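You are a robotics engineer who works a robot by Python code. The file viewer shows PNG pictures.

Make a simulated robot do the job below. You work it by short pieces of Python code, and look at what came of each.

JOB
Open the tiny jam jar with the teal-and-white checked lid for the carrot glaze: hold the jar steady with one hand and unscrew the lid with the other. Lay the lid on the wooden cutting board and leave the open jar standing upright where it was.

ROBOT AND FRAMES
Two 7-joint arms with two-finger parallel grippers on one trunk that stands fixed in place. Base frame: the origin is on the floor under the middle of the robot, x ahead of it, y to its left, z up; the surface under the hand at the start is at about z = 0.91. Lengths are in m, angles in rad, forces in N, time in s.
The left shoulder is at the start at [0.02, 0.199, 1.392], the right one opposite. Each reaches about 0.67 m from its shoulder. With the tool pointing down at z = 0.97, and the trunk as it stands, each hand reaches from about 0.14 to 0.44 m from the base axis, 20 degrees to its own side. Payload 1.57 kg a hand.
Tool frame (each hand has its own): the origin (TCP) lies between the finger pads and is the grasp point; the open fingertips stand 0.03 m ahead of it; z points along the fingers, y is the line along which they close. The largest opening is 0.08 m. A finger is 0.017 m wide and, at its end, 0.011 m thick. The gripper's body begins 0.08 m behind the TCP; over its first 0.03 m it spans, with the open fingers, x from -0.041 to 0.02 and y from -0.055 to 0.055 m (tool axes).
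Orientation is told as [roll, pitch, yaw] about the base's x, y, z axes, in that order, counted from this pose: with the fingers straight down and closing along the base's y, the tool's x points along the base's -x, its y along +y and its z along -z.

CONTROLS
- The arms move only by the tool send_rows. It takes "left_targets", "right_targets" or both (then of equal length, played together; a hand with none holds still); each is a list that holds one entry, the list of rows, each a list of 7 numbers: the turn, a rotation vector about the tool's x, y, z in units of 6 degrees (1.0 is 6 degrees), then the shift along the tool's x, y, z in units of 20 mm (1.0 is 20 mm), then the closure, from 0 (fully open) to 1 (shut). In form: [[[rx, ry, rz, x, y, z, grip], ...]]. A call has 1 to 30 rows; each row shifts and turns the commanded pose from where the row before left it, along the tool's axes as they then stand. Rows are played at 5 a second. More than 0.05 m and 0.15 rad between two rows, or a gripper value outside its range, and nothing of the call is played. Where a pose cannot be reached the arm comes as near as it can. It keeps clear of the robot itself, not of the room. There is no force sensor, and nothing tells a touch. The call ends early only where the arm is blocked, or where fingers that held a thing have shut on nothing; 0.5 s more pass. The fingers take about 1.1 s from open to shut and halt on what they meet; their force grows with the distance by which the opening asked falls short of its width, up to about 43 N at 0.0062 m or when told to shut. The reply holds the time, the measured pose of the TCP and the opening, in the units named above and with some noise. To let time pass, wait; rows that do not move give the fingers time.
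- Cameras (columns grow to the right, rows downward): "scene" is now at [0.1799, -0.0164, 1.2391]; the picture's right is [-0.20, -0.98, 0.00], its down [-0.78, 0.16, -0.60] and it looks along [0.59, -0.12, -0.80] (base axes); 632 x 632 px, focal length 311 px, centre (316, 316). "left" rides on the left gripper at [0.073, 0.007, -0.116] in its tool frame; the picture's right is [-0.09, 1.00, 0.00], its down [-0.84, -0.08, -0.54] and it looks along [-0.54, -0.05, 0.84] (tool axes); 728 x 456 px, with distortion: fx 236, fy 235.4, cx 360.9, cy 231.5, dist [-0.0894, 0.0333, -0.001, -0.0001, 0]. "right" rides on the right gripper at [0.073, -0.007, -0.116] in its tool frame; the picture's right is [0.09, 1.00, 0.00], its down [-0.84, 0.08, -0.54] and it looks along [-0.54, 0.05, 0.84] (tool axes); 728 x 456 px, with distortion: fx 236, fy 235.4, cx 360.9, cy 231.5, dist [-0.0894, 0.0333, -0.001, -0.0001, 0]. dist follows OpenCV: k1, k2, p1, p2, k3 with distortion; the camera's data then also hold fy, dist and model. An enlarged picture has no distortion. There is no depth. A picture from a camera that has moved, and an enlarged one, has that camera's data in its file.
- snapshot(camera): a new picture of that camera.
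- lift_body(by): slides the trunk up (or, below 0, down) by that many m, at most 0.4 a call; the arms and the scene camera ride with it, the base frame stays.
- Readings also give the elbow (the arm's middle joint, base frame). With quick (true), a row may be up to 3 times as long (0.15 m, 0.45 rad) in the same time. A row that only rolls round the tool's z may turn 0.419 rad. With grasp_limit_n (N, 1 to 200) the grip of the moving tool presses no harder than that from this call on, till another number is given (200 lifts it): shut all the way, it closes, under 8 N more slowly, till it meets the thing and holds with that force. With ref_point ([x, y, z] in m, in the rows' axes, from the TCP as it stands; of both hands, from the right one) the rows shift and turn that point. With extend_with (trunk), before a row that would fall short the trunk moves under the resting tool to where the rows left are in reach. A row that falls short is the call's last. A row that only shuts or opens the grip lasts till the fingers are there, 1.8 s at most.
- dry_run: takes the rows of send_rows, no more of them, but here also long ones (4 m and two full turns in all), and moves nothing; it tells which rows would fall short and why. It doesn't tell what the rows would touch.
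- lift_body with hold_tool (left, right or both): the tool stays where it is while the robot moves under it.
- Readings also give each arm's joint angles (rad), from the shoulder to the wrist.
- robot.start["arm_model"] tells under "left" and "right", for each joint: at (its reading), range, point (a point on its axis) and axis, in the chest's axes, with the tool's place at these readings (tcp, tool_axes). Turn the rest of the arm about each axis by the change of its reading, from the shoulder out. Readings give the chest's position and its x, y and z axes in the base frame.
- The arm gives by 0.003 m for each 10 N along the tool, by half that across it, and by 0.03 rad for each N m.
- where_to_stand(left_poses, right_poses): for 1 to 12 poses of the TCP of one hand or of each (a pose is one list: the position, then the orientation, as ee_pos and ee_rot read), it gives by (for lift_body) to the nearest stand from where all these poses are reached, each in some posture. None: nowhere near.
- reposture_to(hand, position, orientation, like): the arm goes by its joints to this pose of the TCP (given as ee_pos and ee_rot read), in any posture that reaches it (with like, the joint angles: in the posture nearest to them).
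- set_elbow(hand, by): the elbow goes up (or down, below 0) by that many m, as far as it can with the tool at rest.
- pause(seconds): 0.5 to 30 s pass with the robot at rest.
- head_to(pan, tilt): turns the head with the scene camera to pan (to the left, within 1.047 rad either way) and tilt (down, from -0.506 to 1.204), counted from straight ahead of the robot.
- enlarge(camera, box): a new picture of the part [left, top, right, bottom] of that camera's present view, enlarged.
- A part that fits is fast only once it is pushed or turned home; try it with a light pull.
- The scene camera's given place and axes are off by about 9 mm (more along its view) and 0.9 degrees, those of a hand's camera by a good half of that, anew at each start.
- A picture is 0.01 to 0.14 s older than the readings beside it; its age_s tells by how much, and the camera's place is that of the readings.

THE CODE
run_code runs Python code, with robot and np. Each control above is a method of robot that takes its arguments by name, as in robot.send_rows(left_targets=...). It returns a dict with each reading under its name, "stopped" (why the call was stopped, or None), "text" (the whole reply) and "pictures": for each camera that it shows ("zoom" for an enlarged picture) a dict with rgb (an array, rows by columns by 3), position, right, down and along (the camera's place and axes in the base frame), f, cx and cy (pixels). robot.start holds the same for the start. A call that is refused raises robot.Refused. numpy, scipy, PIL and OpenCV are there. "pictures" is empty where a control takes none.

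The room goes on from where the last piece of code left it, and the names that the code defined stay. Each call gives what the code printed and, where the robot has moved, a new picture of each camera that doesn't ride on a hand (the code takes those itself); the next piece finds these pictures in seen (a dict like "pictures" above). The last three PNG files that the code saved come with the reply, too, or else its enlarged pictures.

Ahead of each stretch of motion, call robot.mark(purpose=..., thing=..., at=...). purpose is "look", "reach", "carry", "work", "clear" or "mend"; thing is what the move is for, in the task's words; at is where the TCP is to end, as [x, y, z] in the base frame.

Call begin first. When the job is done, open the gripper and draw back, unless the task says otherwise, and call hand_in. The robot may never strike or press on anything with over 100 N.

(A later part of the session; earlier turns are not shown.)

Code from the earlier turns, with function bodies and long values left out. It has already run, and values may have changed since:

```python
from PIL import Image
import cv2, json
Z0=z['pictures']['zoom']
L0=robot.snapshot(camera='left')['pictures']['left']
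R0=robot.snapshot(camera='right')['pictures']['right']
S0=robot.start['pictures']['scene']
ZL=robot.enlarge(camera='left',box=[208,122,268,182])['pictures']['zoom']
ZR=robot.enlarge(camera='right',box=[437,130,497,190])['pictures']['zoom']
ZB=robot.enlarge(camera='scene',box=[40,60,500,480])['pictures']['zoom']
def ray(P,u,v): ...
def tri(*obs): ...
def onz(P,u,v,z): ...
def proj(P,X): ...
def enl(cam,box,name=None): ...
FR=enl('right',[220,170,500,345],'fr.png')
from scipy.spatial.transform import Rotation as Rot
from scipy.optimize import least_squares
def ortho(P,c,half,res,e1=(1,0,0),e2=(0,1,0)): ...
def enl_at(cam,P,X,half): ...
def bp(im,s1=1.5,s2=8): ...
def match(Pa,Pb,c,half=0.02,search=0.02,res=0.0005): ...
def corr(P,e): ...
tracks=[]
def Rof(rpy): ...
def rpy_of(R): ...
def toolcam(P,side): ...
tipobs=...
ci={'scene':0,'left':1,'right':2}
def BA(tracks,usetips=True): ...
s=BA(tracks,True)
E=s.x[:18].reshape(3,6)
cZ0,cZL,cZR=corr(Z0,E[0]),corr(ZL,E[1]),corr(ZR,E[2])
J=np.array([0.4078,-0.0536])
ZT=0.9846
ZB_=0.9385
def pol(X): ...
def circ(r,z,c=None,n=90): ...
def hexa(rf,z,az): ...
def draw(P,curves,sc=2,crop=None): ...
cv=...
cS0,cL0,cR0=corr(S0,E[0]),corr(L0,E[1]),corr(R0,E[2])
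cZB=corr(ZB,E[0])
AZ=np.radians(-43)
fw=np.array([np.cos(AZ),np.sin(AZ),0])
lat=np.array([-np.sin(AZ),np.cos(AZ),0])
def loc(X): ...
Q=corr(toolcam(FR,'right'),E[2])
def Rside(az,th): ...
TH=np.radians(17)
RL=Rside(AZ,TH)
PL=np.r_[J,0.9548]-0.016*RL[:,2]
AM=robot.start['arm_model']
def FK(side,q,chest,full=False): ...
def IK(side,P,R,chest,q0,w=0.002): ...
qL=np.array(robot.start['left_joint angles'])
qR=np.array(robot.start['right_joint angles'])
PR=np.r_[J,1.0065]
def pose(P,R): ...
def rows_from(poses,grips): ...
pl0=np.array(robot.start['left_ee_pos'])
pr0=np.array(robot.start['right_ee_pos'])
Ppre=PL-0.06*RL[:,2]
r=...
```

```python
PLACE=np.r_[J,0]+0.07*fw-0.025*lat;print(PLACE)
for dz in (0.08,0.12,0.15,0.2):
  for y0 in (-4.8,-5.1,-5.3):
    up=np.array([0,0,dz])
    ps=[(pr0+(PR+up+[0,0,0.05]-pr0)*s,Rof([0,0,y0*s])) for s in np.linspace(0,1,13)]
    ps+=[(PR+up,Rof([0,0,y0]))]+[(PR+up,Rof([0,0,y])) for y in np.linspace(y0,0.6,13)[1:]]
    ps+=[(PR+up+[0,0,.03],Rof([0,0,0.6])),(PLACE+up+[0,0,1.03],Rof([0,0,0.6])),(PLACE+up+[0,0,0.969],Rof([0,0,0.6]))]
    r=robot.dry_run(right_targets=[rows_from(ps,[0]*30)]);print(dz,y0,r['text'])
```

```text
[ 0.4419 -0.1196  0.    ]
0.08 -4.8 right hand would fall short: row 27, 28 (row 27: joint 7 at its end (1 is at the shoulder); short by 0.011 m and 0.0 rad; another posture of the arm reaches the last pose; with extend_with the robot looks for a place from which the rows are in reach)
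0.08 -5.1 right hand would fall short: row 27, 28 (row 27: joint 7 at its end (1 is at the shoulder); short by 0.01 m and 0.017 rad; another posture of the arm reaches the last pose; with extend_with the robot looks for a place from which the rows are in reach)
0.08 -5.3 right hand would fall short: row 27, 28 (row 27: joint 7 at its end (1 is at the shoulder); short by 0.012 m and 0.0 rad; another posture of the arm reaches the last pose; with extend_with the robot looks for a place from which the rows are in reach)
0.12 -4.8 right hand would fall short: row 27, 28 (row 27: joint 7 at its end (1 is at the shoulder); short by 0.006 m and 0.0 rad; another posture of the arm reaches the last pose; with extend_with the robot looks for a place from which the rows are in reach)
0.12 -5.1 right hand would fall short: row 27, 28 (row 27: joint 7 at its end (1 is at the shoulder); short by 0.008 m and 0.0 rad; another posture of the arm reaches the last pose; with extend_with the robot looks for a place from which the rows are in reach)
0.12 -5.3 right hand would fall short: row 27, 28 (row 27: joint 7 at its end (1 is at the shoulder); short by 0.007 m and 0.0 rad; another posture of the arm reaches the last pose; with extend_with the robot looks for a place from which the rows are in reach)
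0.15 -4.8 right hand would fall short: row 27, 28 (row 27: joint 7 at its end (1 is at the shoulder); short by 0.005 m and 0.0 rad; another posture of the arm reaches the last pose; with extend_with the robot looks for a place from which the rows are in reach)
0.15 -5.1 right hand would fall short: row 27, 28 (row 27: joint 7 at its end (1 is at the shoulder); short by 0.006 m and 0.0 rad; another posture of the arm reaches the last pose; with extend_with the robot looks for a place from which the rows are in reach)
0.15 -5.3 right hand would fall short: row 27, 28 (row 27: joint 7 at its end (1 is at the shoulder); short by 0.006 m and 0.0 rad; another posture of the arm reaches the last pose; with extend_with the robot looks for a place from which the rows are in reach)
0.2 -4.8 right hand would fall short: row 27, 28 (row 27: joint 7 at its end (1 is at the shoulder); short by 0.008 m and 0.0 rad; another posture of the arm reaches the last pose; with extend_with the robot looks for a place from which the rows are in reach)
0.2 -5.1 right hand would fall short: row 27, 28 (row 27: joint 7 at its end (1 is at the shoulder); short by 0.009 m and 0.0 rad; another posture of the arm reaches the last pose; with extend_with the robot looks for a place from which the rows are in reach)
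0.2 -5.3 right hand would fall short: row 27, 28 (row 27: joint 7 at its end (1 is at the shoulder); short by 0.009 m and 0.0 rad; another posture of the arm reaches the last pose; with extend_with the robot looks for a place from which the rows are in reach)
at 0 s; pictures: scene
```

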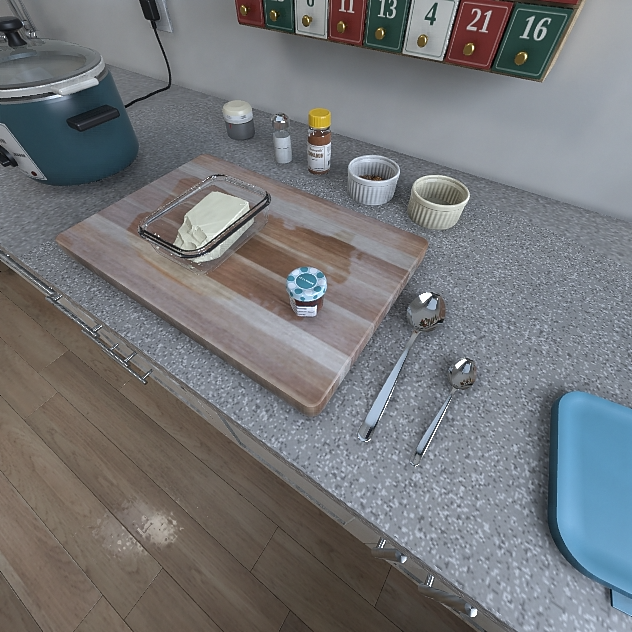

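```python
def prof(n,ramp=3):
    v=np.ones(n)
    for i in range(min(ramp,n//2)):
        v[i]=v[-1-i]=(i+1)/(ramp+1)
    return np.r_[0,np.cumsum(v)]/v.sum()
def Rz(a): return Rot.from_rotvec([0,0,a]).as_matrix()
def leftpath(p0,p1,n):
    return [(p0+(p1-p0)*s,Rot.from_rotvec(-lat*TH_c*s).as_matrix()@Rof([0,0,2.3911*s])) for s in prof(n)]
TH_c=np.pi/2-TH
def rightpath(p0,p1,y0,y1,n):
    return [(p0+(p1-p0)*s,Rof([0,0,y0+(y1-y0)*s])) for s in prof(n)]
def chk(rows):
    a=np.array(rows);return len(rows),np.linalg.norm(a[:,:3],axis=1).max()*np.radians(6),np.linalg.norm(a[:,3:6],axis=1).max()*.02
up=np.array([0,0,0.14]);PRw=np.array([0.398,-0.135,1.095])
lp=leftpath(pl0,Ppre+up,23);rp=rightpath(pr0,PRw+up,0,-2.95,23)
print(np.abs(lp[-1][1]-RL).max(),chk(rows_from(lp,[0]*23)),chk(rows_from(rp,[0]*23)))
lp2=lp+[(PL+up,RL)]*7
rp2=rp+[(PR+up+[0,0,.035],Rof([0,0,-5.3])),(PR+up,Rof([0,0,-5.3]))]+[(PR+up,Rof([0,0,y])) for y in np.linspace(-5.3,0.6,6)[1:]]
print(robot.dry_run(left_targets=[rows_from(lp2,[0]*24+[0.57]*6)],right_targets=[rows_from(rp2,[0]*23+[0.3]*2+[0.45]*5)])['text'])
```

```text
1.0282496970499643e-06 (23, np.float64(0.13545046420857948), np.float64(0.01018796808214418)) (23, np.float64(0.14750000000000058), np.float64(0.005950945303059049))
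every row is in reach
at 0 s; pictures: scene
```

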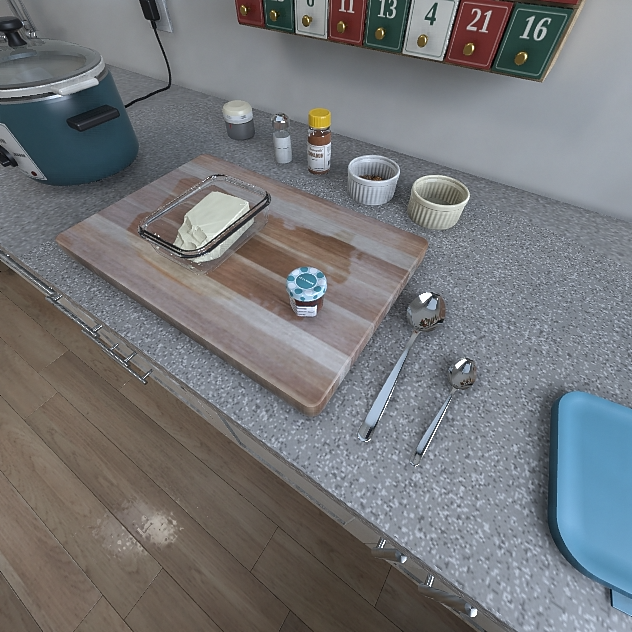

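```python
robot.mark(purpose='reach',thing='jam jar',at=[float(v) for v in PL])
r=robot.lift_body(by=-0.14);print(r['text'])
pl1=np.array(r['left_ee_pos']);pr1=np.array(r['right_ee_pos'])
views=[]
def grab(pts,cams=('scene','left','right')):
    Ps={c:robot.snapshot(camera=c)['pictures'][c] for c in cams}
    views.append(Ps);return Ps
V1=grab(None)
lp=leftpath(pl1,Ppre,23);rp=rightpath(pr1,PRw,0,-2.95,23)
print(robot.dry_run(left_targets=[rows_from(lp+[(PL,RL)],[0]*24)],right_targets=[rows_from(rp+[rp[-1]],[0]*24)])['text'])
def addobs(V,s,thr=0.85):
    E=s.x[:18].reshape(3,6);kinds=['counter','board','lid'];out=[]
    for i,(kind,c,ob) in enumerate(tracks):
        X=np.r_[s.x[24+2*i:26+2*i],s.x[18+kinds.index(kind)]]
        ref=corr(ob[0][1],E[ci[ob[0][0]]]);X=onz(ref,*ob[0][2],X[2])
        for cam,P in V.items():
            d=(X-P['position'])
            if d@P['along']/np.linalg.norm(d)<0.55: continue
            Z=enl_at(cam,P,X,int(min(120,0.04*P['f']/(d@P['along'])*1.3)))
            if Z is None: continue
            cZ=corr(Z,E[ci[cam]]);sc,x=match(ref,cZ,X,half=0.02 if kind!='lid' else 0.012,search=0.01)
            if sc>thr: ob.append((cam,Z,proj(cZ,x)[0]));out.append((i,cam,round(sc,2),np.round((x-X)[:2]*1000,1)))
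    for o in out: print(o)
addobs(V1,s);s=BA(tracks)
```

```text
time_s: 2.4
left_ee_pos: [0.4061, 0.1504, 1.0983]
left_ee_rot: [-0.001, 0.0, 0.001]
left_gripper_width: 0.08
left_joint angles: [1.375, 0.426, -0.981, 1.346, 1.257, -2.011, 0.796]
left_elbow: [0.2447, 0.2807, 1.2209]
right_ee_pos: [0.383, -0.2475, 1.1321]
right_ee_rot: [0.0, -0.001, 0.002]
right_gripper_width: 0.0799
right_joint angles: [1.496, 0.771, -1.07, 1.463, -1.681, 2.011, -2.491]
right_elbow: [0.2092, -0.3474, 1.2525]
trunk travel left (down, up): [-0.627, 0.613]
chest position: [0.0002, -0.0007, 1.2521]
chest axes: [[1.0, 0.0, 0.0], [0.0, 1.0, 0.0], [0.0, 0.0, 1.0]]
head pan, tilt: [-0.202, 0.927]
every row is in reach
(1, 'right', 0.98, array([-0.8, -0.5]))
(2, 'scene', 0.98, array([-0.7,  0.8]))
(2, 'left', 1.0, array([-1. ,  1.5]))
(2, 'right', 0.99, array([-1. , -0.8]))
(3, 'scene', 0.98, array([-0.7,  1.1]))
(3, 'left', 0.98, array([-1.3,  1.8]))
(3, 'right', 0.91, array([-0.8, -0.4]))
(4, 'scene', 0.98, array([-1. ,  0.1]))
(4, 'left', 0.99, array([-0.5,  1.3]))
(4, 'right', 0.98, array([-1.5, -2. ]))
(5, 'scene', 0.99, array([-1.1,  0.5]))
(5, 'left', 0.99, array([-0.9,  1.3]))
(6, 'scene', 0.91, array([-1.8, -0.7]))
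(6, 'left', 1.0, array([-1.1,  1.2]))
(7, 'scene', 0.98, array([-0.9, -0.2]))
(7, 'right', 0.97, array([-2. , -2.5]))
(8, 'scene', 0.99, array([-1.6, -0.3]))
(8, 'left', 0.99, array([-1. ,  0.6]))
(9, 'scene', 0.98, array([-0.9,  0.2]))
(9, 'left', 0.99, array([-0.8,  1.1]))
(9, 'right', 0.94, array([-1.6, -1.8]))
cost 38.05779687381259 136
[[ 0.0006  0.0053  0.0045 -0.0097  0.0053 -0.0038]
 [-0.0007 -0.0016  0.0023  0.0029 -0.0052 -0.0086]
 [-0.0006  0.0003 -0.0035  0.0034 -0.0015  0.003 ]]
z [ 0.9059  0.9354  0.982   0.008   0.0296 -0.0001] [0.0011 0.001  0.001  0.0001 0.0009 0.0005]
last [ 0.4075 -0.0546] [0.0006 0.0003]
at 2 s; pictures: scene, 124_zoom.png, 125_zoom.png, 126_zoom.png
```

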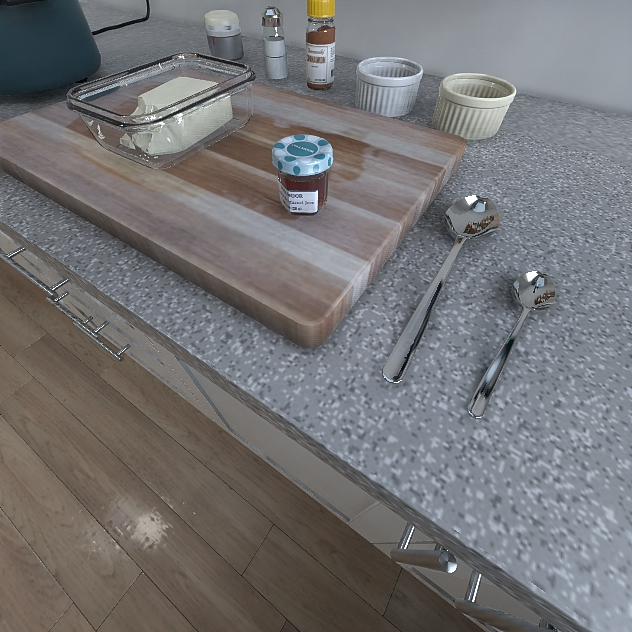

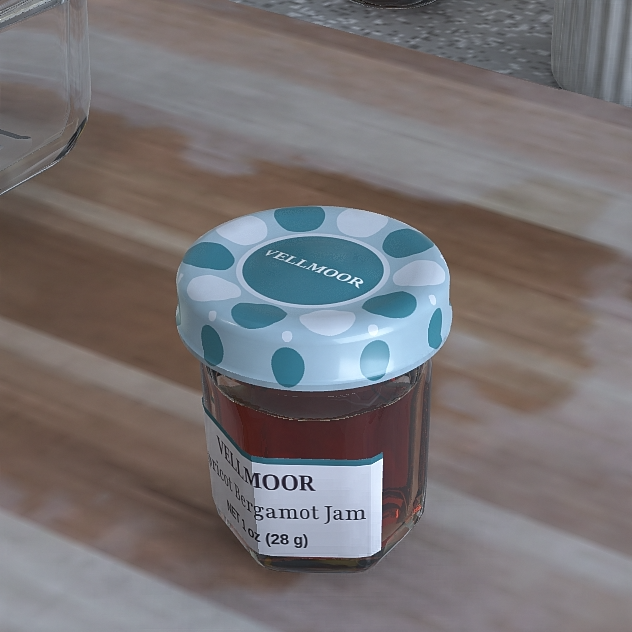

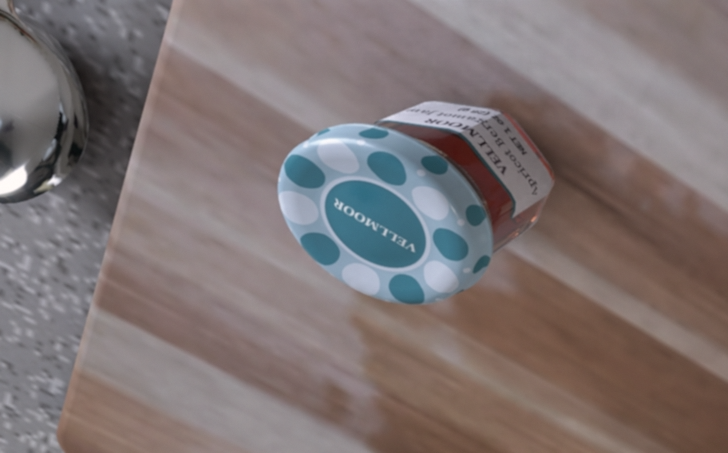

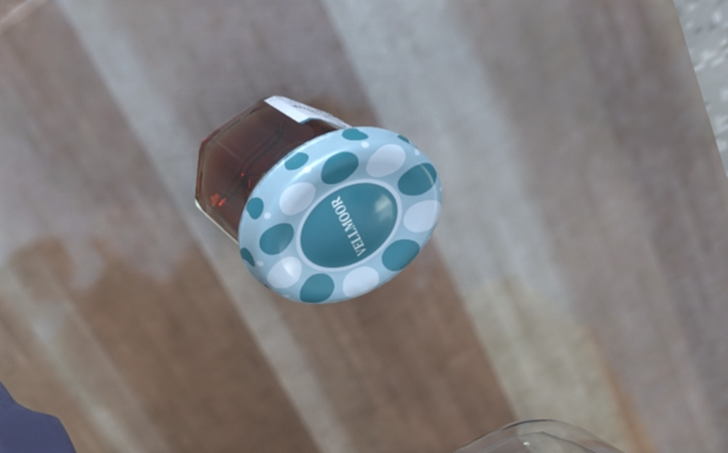

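```python
robot.mark(purpose='reach',thing='jam jar',at=[float(v) for v in Ppre])
r=robot.send_rows(left_targets=[rows_from(lp,list(np.linspace(0,0.2,23)))],right_targets=[rows_from(rp,[0]*23)])
print(r['text']);print(Ppre,rpy_of(RL),PRw)
cmdL=lp[-1];cmdR=rp[-1]
V2=grab(None)
Image.fromarray(V2['left']['rgb']).save('l.png');Image.fromarray(V2['right']['rgb']).save('r.png')
```

```text
time_s: 7.3
left_ee_pos: [0.3548, -0.0051, 0.9772]
left_ee_rot: [-0.009, 1.278, 2.384]
left_gripper_width: 0.065
left_joint angles: [-0.147, 0.178, -0.428, 2.004, 0.595, -0.585, 2.637]
left_elbow: [0.0106, 0.2308, 1.0139]
right_ee_pos: [0.3979, -0.1363, 1.0937]
right_ee_rot: [0.0, -0.004, -2.955]
right_gripper_width: 0.0799
right_joint angles: [1.602, 0.489, -1.407, 1.382, -1.576, 1.754, 0.709]
right_elbow: [0.2453, -0.2872, 1.2618]
left joints allow a turn about the tool's z of: [6.283, -0.698]
right joints allow a turn about the tool's z of: [2.269, -3.665]
trunk travel left (down, up): [-0.627, 0.613]
chest position: [0.0002, -0.0007, 1.2526]
chest axes: [[1.0, 0.0, 0.0], [0.0, 1.0, 0.0], [0.0, 0.0, 1.0]]
head pan, tilt: [-0.202, 0.927]
[ 0.3546 -0.004   0.977 ] [0.     1.2741 2.3911] [ 0.398 -0.135  1.095]
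at 7 s; pictures: scene, l.png, r.png
```

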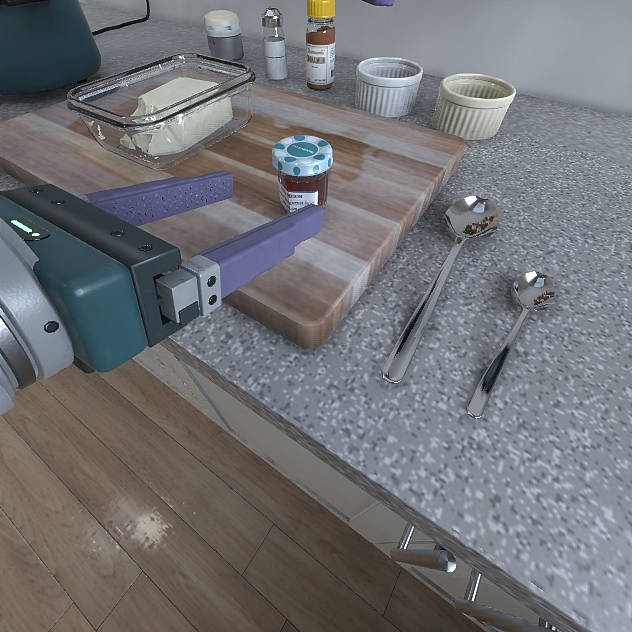

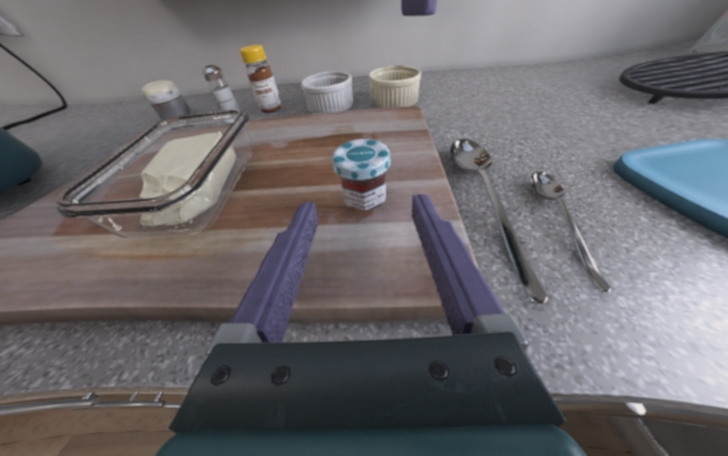

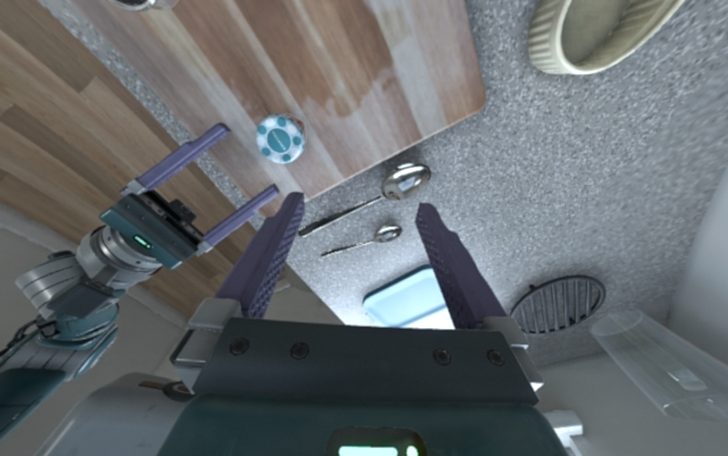

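```python
addobs(V2,s)
def vkey(cam,P): return (cam,)+tuple(np.round(P['position'],4))
def BA(tracks,usetips=True):
    kinds=['counter','board','lid']
    keys=sorted({vkey(cam,P) for t in tracks for cam,P,uv in t[2]});nt=len(tracks);o=24+2*nt
    x0=np.r_[np.zeros(18),0.91,0.938,0.984,0.0075,0.03,0.0,np.concatenate([t[1][:2] for t in tracks]),np.zeros(6*len(keys))]
    def f(x):
        E=x[:18].reshape(3,6);N=x[o:].reshape(-1,6);r=[]
        r+=list(E[0,:3]/[0.005,0.005,0.008])+list(E[0,3:]/0.009)
        for k in(1,2): r+=list(E[k,:3]/[0.003,0.003,0.004])+list(E[k,3:]/0.005)
        r+=[(x[18]-0.91)/0.004,(x[21]-0.0075)/0.001,(x[22]-0.03)/0.001,x[23]/0.0005]
        r+=list((N/[0.0005,0.0005,0.0005,0.001,0.001,0.001]).ravel())
        for i,(kind,c,ob) in enumerate(tracks):
            X=np.r_[x[24+2*i:26+2*i],x[18+kinds.index(kind)]]
            for cam,P,uv in ob:
                r+=list((proj(corr(P,E[ci[cam]]+N[keys.index(vkey(cam,P))]),X)[0]-uv)/P['f']/0.001)
        if usetips:
            for cam,P,sy,a,b in tipobs:
                uv=proj(corr(P,E[ci[cam]]),np.array([[x[23]+x[21],sy*0.04,x[22]],[x[23]-x[21],sy*0.04,x[22]]]))
                r+=list(((uv-np.array([a,b]))/P['f']/0.002).ravel())
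        return np.array(r)
    s=least_squares(f,x0,loss='soft_l1',f_scale=2,x_scale=0.001,max_nfev=25)
    cov=np.linalg.inv(s.jac.T@s.jac);sd=np.sqrt(np.diag(cov))
    print('views',len(keys),'cost',s.cost,len(s.fun));print(s.x[:18].reshape(3,6));print('z',s.x[18:24],sd[18:24]);print('last',s.x[o-2:o],sd[o-2:o])
    s.vk=keys;s.o=o
    return s
s=BA(tracks)
def cal(cam,P):
    e=s.x[:18].reshape(3,6)[ci[cam]].copy()
    if vkey(cam,P) in s.vk: e+=s.x[s.o:].reshape(-1,6)[s.vk.index(vkey(cam,P))]
    return corr(P,e)
X,e=tri((cal('scene',Z0),311.5,245),(cal('left',ZL),348,246.5),(cal('right',ZR),372.5,250));print(X,e)
J=X[:2];ZT=s.x[20];ZB_=s.x[19]
a=cal('left',enl('left',[310,130,420,220]));b=cal('right',enl('right',[240,100,320,175]));c_=cal('scene',enl('scene',[250,120,360,230]))
cv=[(circ(0.0215,ZT-0.001),(255,0,0)),(circ(0.0222,ZT-0.008),(255,255,0)),(hexa(0.0172,ZB_+0.002,167),(0,255,0)),(hexa(0.0172,ZB_+0.03,167),(255,0,255)),(circ(0.0113,ZT),(255,0,0))]
Image.fromarray(draw(a,cv)).save('a.png');Image.fromarray(draw(b,cv)).save('b.png');Image.fromarray(draw(c_,cv)).save('c.png')
```

```text
(0, 'left', 0.98, array([ 2.5, -3.2]))
(1, 'left', 0.98, array([ 3.6, -4.9]))
(1, 'right', 0.98, array([-2.6,  3.8]))
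(2, 'scene', 0.99, array([-0.1,  0.3]))
(2, 'left', 0.97, array([ 4.1, -4.7]))
(2, 'right', 0.99, array([-2.4,  2.6]))
(3, 'scene', 0.99, array([ 0.1, -0. ]))
(3, 'left', 0.96, array([ 5.8, -6.9]))
(3, 'right', 0.98, array([-3. ,  2.4]))
(5, 'scene', 0.99, array([0.3, 0.4]))
(5, 'right', 0.99, array([-2. ,  2.6]))
(6, 'scene', 0.92, array([-0.5, -0.9]))
(6, 'left', 0.99, array([ 5.8, -3.8]))
(7, 'left', 0.97, array([ 3.6, -1.2]))
(8, 'scene', 0.99, array([-0.3, -0.1]))
(8, 'left', 0.97, array([6.2, 1.3]))
(9, 'scene', 0.97, array([-0.3,  0.3]))
(9, 'left', 0.96, array([ 3.2, -3.4]))
(9, 'right', 0.99, array([-2.4,  3. ]))
views 9 cost 28.977788348898684 228
[[ 0.0006  0.0033  0.002  -0.0092  0.0031 -0.0049]
 [-0.0013 -0.0014 -0.0006  0.0002 -0.0028 -0.0096]
 [-0.0016  0.     -0.0052 -0.0001  0.0049  0.0026]]
z [0.9099 0.9396 0.9859 0.0081 0.0278 0.0006] [0.0007 0.0007 0.0006 0.0001 0.0007 0.0004]
last [ 0.4067 -0.0538] [0.0003 0.0003]
[ 0.4064 -0.0537  0.986 ] [0.0001, 0.0001, 0.0001]
at 7 s; pictures: a.png, b.png, c.png
```

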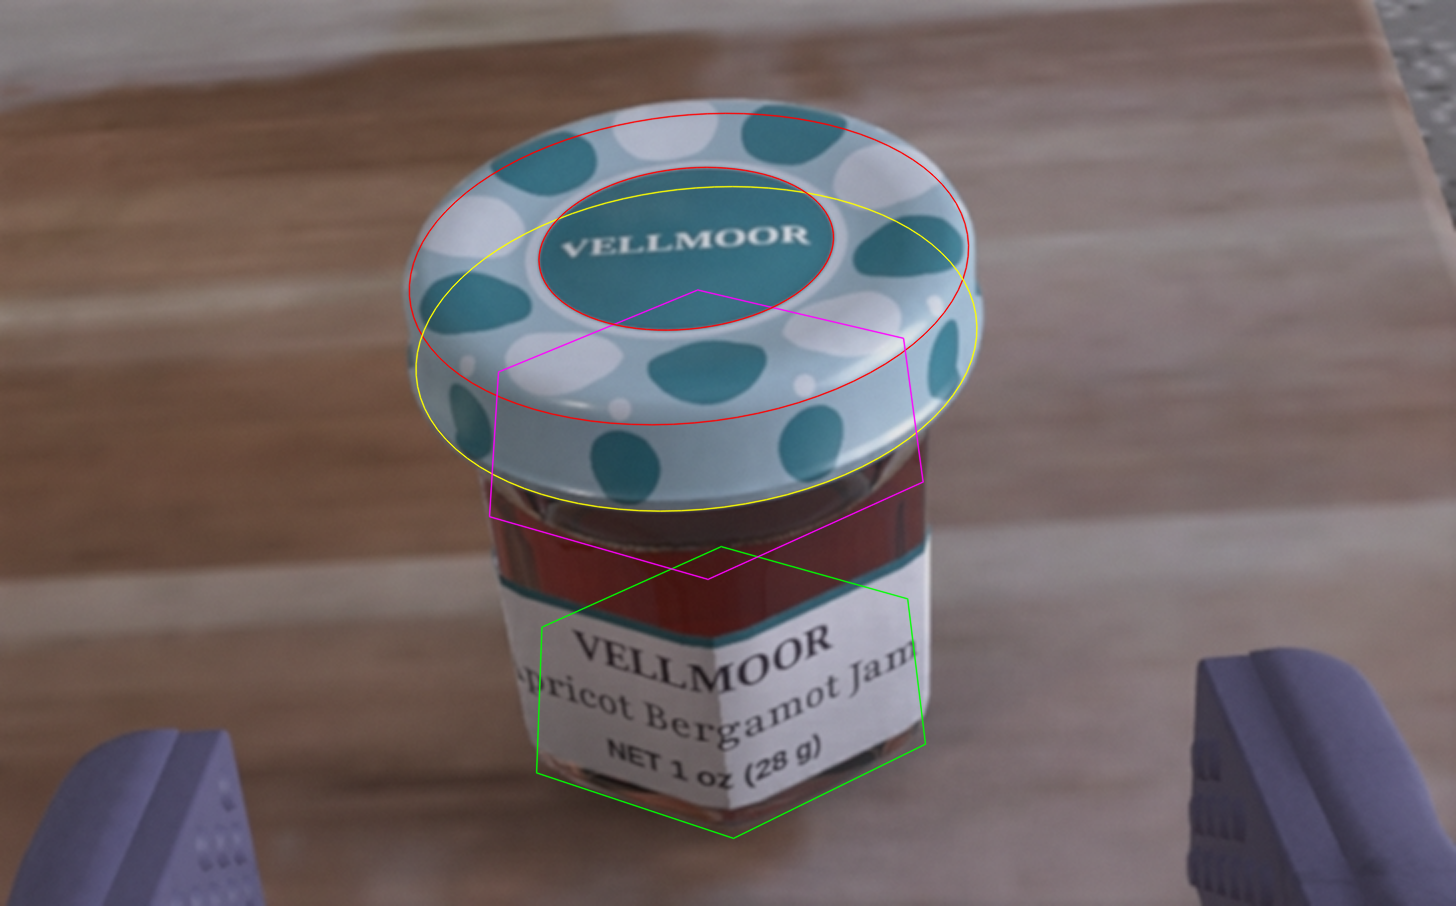

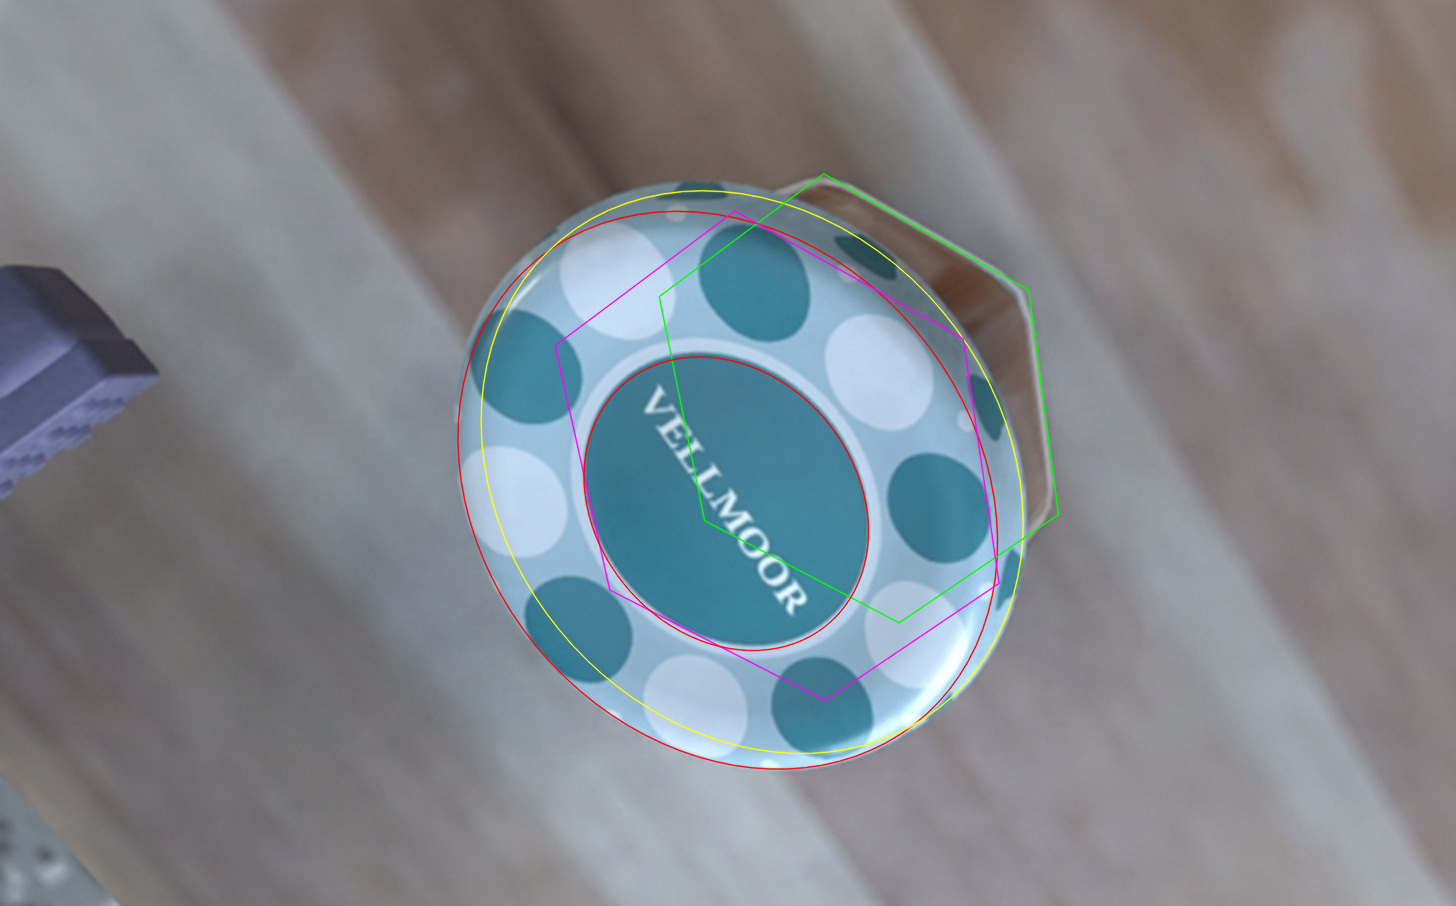

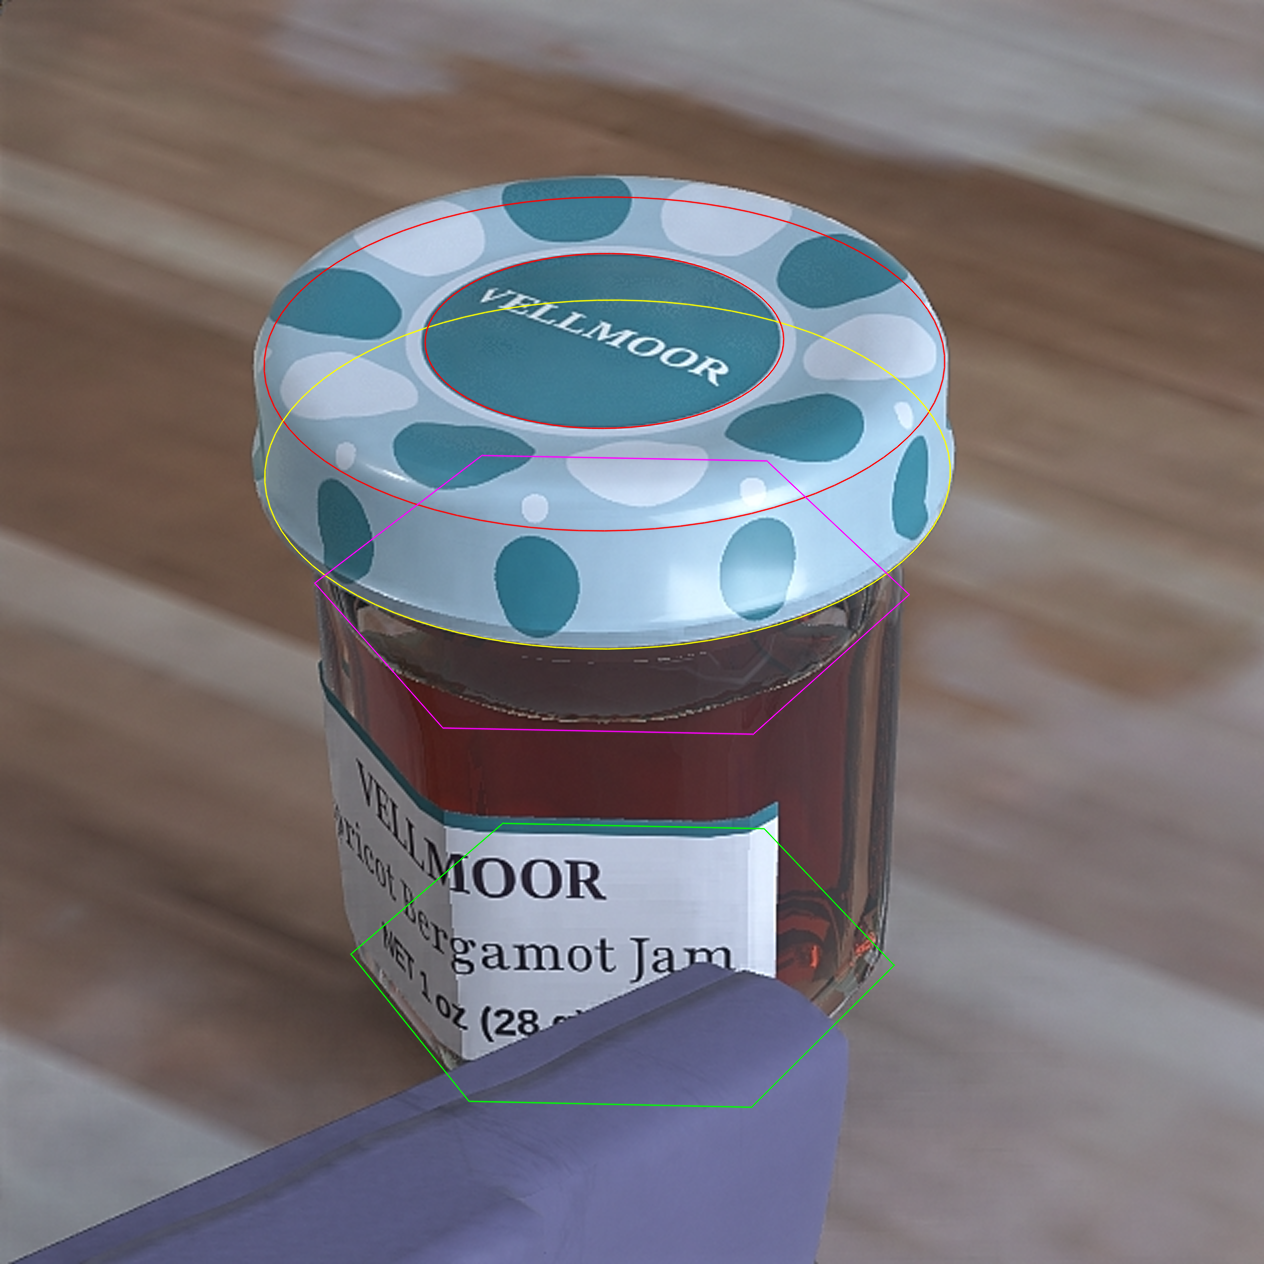

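```python
def est_tcp(side,r,P):
    # reading, corrected by the fitted noise of this view
    p=np.array(r[side+'_ee_pos']);R=Rof(r[side+'_ee_rot'])
    T=toolcam(P,side);Rt=np.stack([T['right'],T['down'],T['along']],1)
    n=s.x[s.o:].reshape(-1,6)[s.vk.index(vkey(side,P))] if vkey(side,P) in s.vk else np.zeros(6)
    Q=corr(P,n);Rc=np.stack([Q['right'],Q['down'],Q['along']],1);R2=Rc@Rt.T
    p2=Q['position']-R2@T['position']
    print(side,'read',p,'view',p2,Rot.from_matrix(R2@R.T).as_rotvec())
    return 0.35*p+0.65*p2
pl=est_tcp('left',r,V2['left']);pr=est_tcp('right',r,V2['right'])
PL=np.r_[J,0.9555]-0.0155*RL[:,2];PRa=np.r_[J,1.035];Y0=-5.15
n=18
lp=[(pl+(PL-pl)*t,RL) for t in prof(9)]+[(PL,RL)]*(n-9)
gl=list(np.linspace(0.2,0.33,9))+[0.40,0.46,0.52,0.58,0.64,0.75,1,1,1]
rp=rightpath(pr,PRa,-2.95,Y0,n);gr=list(np.linspace(0,0.28,n))
rl,rr=rows_from(lp,gl),rows_from(rp,gr);print(chk(rl),chk(rr))
d=robot.dry_run(left_targets=[rl],right_targets=[rr]);print(d['text'])
if d['text'].startswith('every'):
    robot.mark(purpose='reach',thing='jam jar',at=[float(v) for v in PL])
    r=robot.send_rows(left_targets=[rl],right_targets=[rr]);print(r['text']);print(PL,PRa)
    V3=grab(None)
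    a=cal('left',enl('left',[290,140,440,300]));b=cal('right',enl('right',[280,120,440,240]));c_=cal('scene',enl('scene',[220,70,390,240]))
    cv=[(circ(0.0222,ZT-0.008),(255,255,0)),(circ(0.0113,ZT),(255,0,0))]
    Image.fromarray(draw(a,cv)).save('a.png');Image.fromarray(draw(b,cv)).save('b.png');Image.fromarray(draw(c_,cv)).save('c.png')
```

```text
left read [ 0.3548 -0.0051  0.9772] view [ 0.3544 -0.0052  0.9771] [-0.0021  0.001  -0.0005]
right read [ 0.3979 -0.1363  1.0937] view [ 0.3987 -0.1356  1.0934] [-0.0003 -0.0029  0.0022]
(18, np.float64(0.0), np.float64(0.009794403724546139)) (18, np.float64(0.1466666666666673), np.float64(0.006746331328163737))
every row is in reach
time_s: 11.5
left_ee_pos: [0.3955, -0.0425, 0.9612]
left_ee_rot: [0.008, 1.272, 2.398]
left_gripper_width: 0.0362
left_joint angles: [0.024, 0.023, -0.457, 1.719, 0.592, -0.541, 2.564]
left_elbow: [0.0504, 0.1931, 1.0134]
right_ee_pos: [0.4053, -0.0544, 1.0337]
right_ee_rot: [0.003, 0.002, 1.14]
right_gripper_width: 0.0575
right_joint angles: [1.475, 0.194, -1.438, 1.162, -1.7, 1.639, 2.962]
right_elbow: [0.2557, -0.22, 1.231]
left joints allow a turn about the tool's z of: [6.283, -0.698]
right joints allow a turn about the tool's z of: [0.0, -5.934]
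trunk travel left (down, up): [-0.627, 0.613]
chest position: [0.0002, -0.0007, 1.2525]
chest axes: [[1.0, 0.0, 0.0], [0.0, 1.0, 0.0], [0.0, 0.0, 1.0]]
head pan, tilt: [-0.202, 0.927]
[ 0.3956 -0.0436  0.96  ] [ 0.4064 -0.0537  1.035 ]
at 12 s; pictures: scene, a.png, b.png, c.png
```

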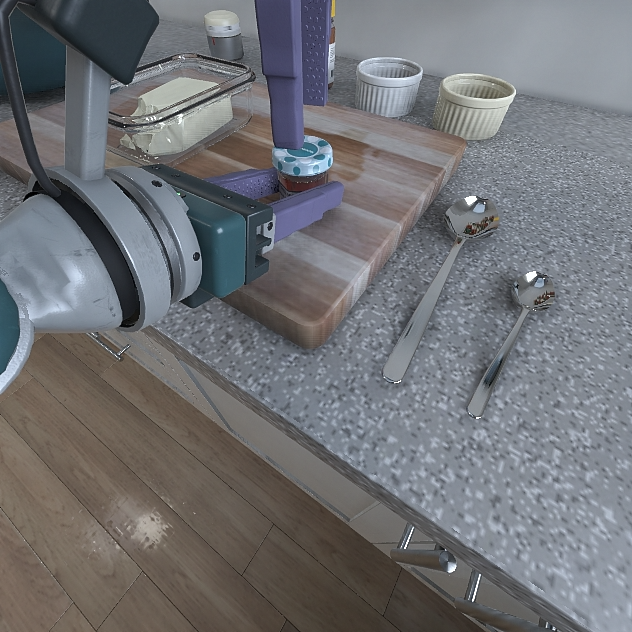

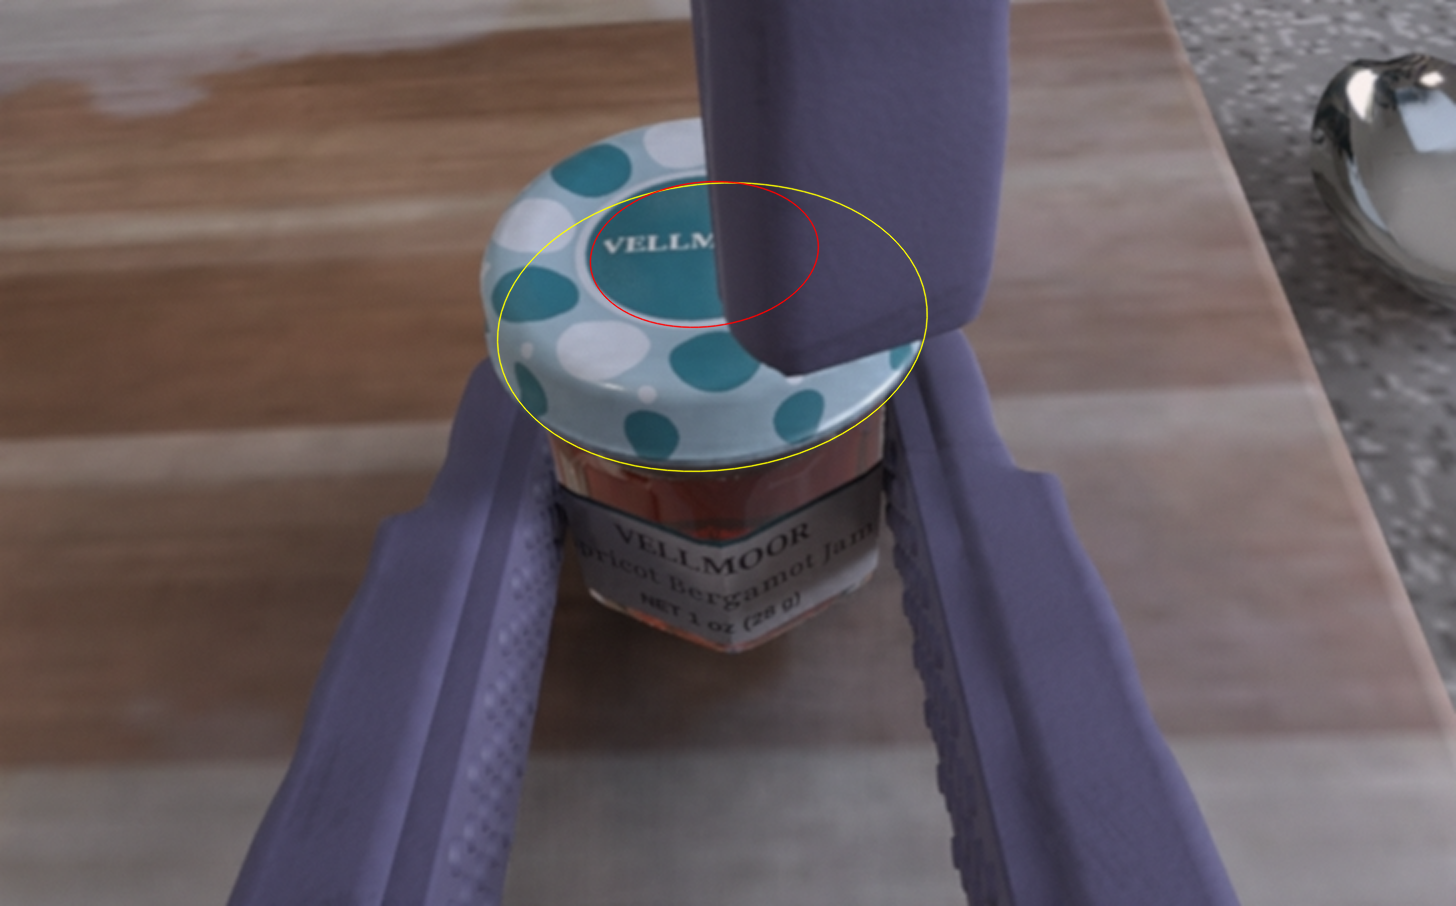

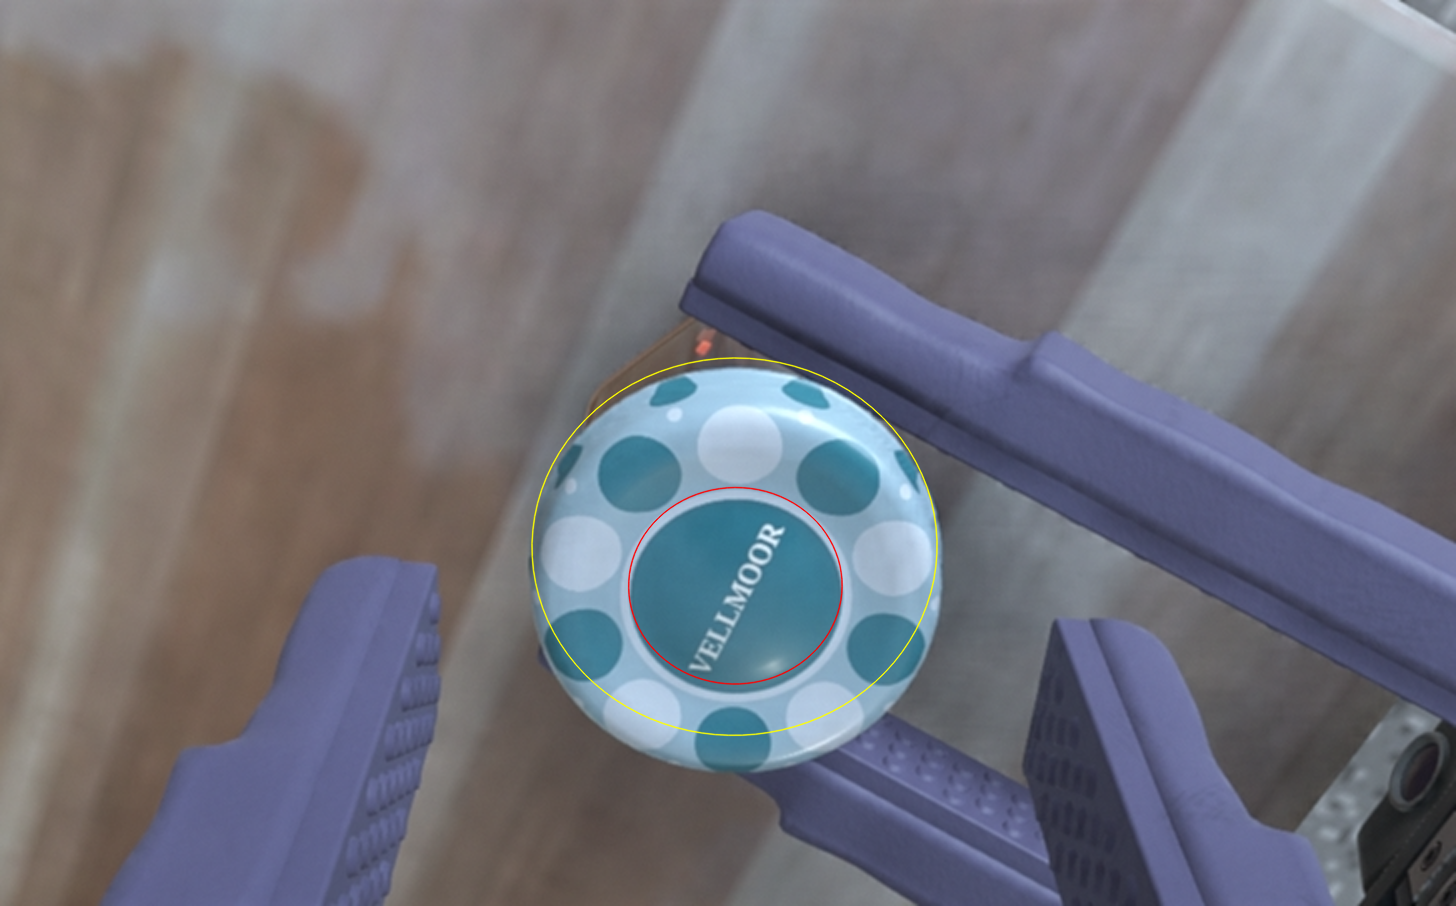

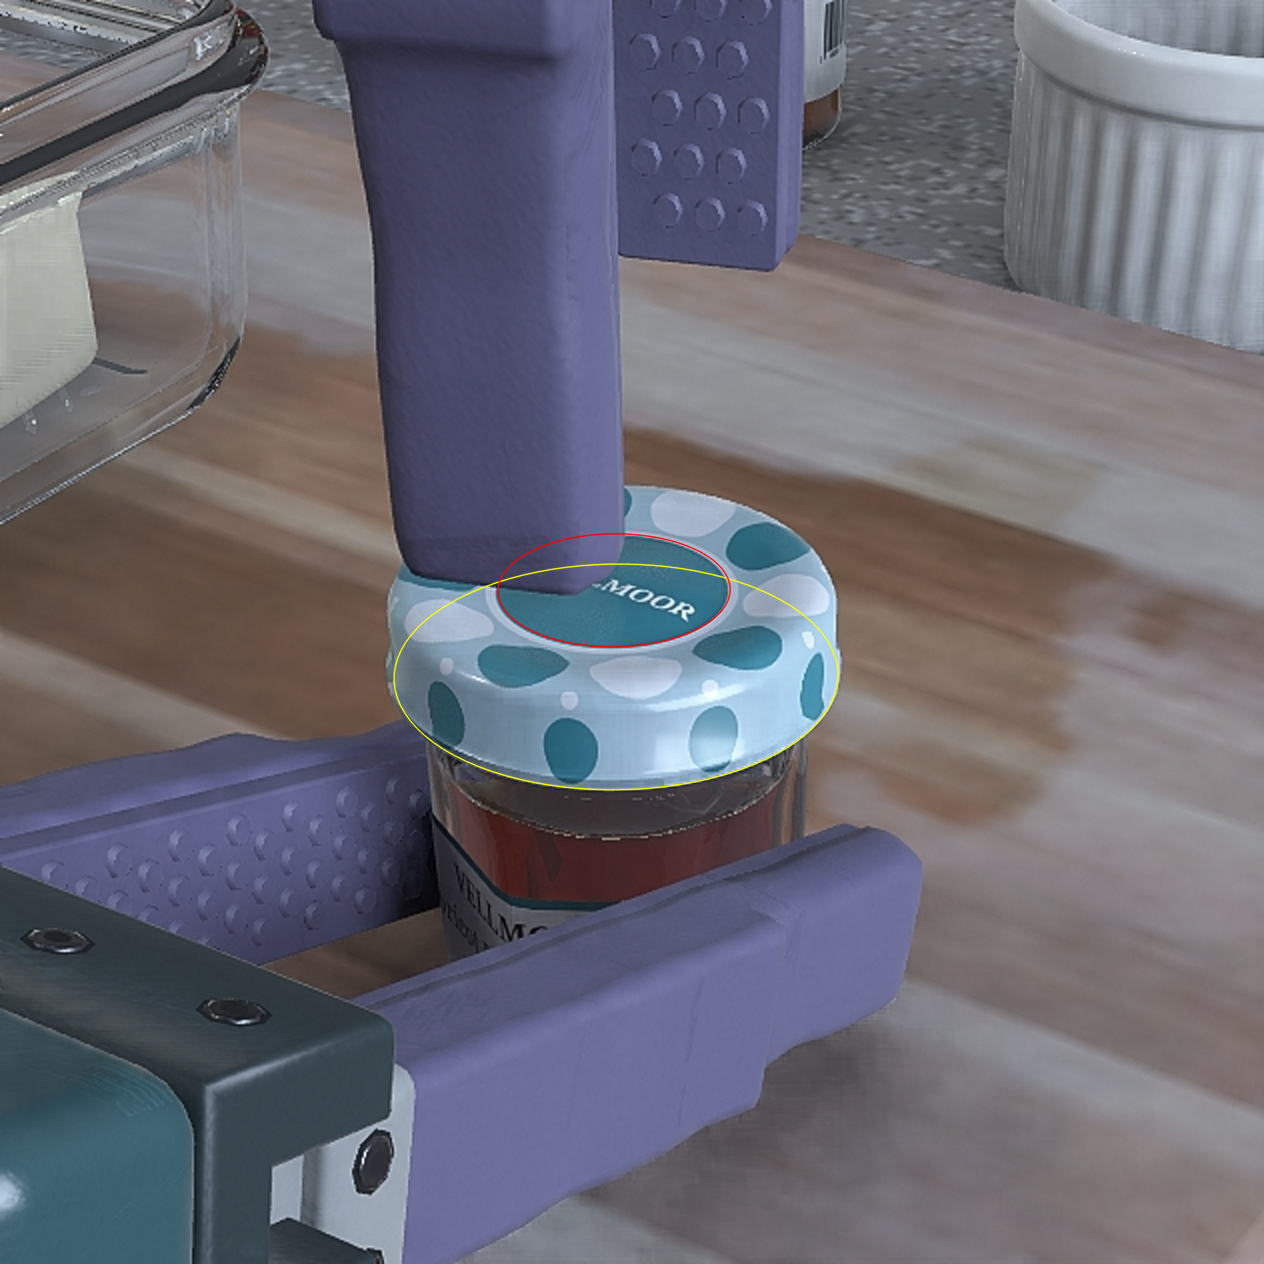

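```python
r3=r
Za,Zb,Zc=enl('left',[290,140,440,300]),enl('right',[280,120,440,240]),enl('scene',[220,70,390,240])
addobs(V3,s,0.9);s=BA(tracks)
pl=est_tcp('left',r3,V3['left']);pr=est_tcp('right',r3,V3['right'])
X,e=tri((cal('scene',Z0),311.5,245),(cal('left',ZL),348,246.5),(cal('right',ZR),372.5,250));print('lid before',X,e)
a,b,c_=cal('left',Za),cal('right',Zb),cal('scene',Zc)
X,e=tri((a,701/2,249/2),(b,736/2,597/2),(c_,613/2,588/2));print('lid now',X,e)
X,e=tri((b,436/2,565/2),(c_,778/2,270/2));print('far right-hand fingertip corner',X,e,Rof(r3['right_ee_rot']).T@(X-pr))
X,e=tri((b,680/2,306/2),(c_,842/2,824/2));print('left fingertip top corner',loc(X),e,Rof(r3['left_ee_rot']).T@(X-pl))
for uv in [(700,868),(600,907),(450,960),(360,997)]:
    o,d=ray(c_,uv[0]/2,uv[1]/2);t=(-0.018-(o-np.r_[J,0])@lat)/(d@lat);print(loc(o+t*d))
Image.fromarray(V3['left']['rgb']).save('l.png');Image.fromarray(V3['right']['rgb']).save('r.png')
```

```text
(0, 'left', 0.98, array([-0.5, -0.3]))
(1, 'left', 0.99, array([-0.3, -0.6]))
(2, 'scene', 0.99, array([-1.1,  0.4]))
(2, 'left', 0.99, array([ 0. , -0.8]))
(3, 'scene', 0.99, array([-1.1,  0.4]))
(3, 'left', 0.98, array([ 0.3, -1.4]))
(5, 'scene', 0.99, array([-0.8,  0.3]))
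(5, 'right', 0.99, array([-0.8,  1.4]))
(6, 'scene', 0.94, array([-1.5, -0.5]))
(6, 'left', 0.98, array([ 1. , -0.4]))
(6, 'right', 1.0, array([-0.8,  1.3]))
(7, 'left', 0.97, array([0.3, 0.7]))
(7, 'right', 0.9, array([-0.8,  0.8]))
(9, 'right', 0.96, array([-0.6,  1.3]))
views 12 cost 34.206617290824255 274
[[ 0.0003  0.0031  0.0015 -0.0094  0.0031 -0.0052]
 [-0.0012 -0.0014 -0.0009 -0.     -0.0028 -0.01  ]
 [-0.0016 -0.0001 -0.0058 -0.0009  0.0049  0.0024]]
z [0.9103 0.94   0.9863 0.0081 0.0275 0.0008] [0.0006 0.0005 0.0005 0.0001 0.0006 0.0003]
last [ 0.4067 -0.0535] [0.0003 0.0003]
left read [ 0.3955 -0.0425  0.9612] view [ 0.3953 -0.0433  0.9615] [-0.0006  0.0003 -0.0001]
right read [ 0.4053 -0.0544  1.0337] view [ 0.4062 -0.0548  1.0346] [ 0.0005  0.0004 -0.0011]
lid before [ 0.4064 -0.0534  0.9864] [0.0002, 0.0001, 0.0001]
lid now [ 0.4065 -0.0534  0.9862] [0.0004, 0.0002, 0.0004]
far right-hand fingertip corner [ 0.4294 -0.0741  1.0044] [0.0, 0.0] [ 0.0077 -0.0296  0.0298]
left fingertip top corner [ 0.0148 -0.0185  0.9604] [0.0004, 0.0004] [0.0078 0.0187 0.0292]
[-0.0141 -0.018   0.97  ]
[-0.0316 -0.018   0.9751]
[-0.0543 -0.018   0.9822]
[-0.0664 -0.018   0.9855]
at 12 s; pictures: l.png, r.png
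```

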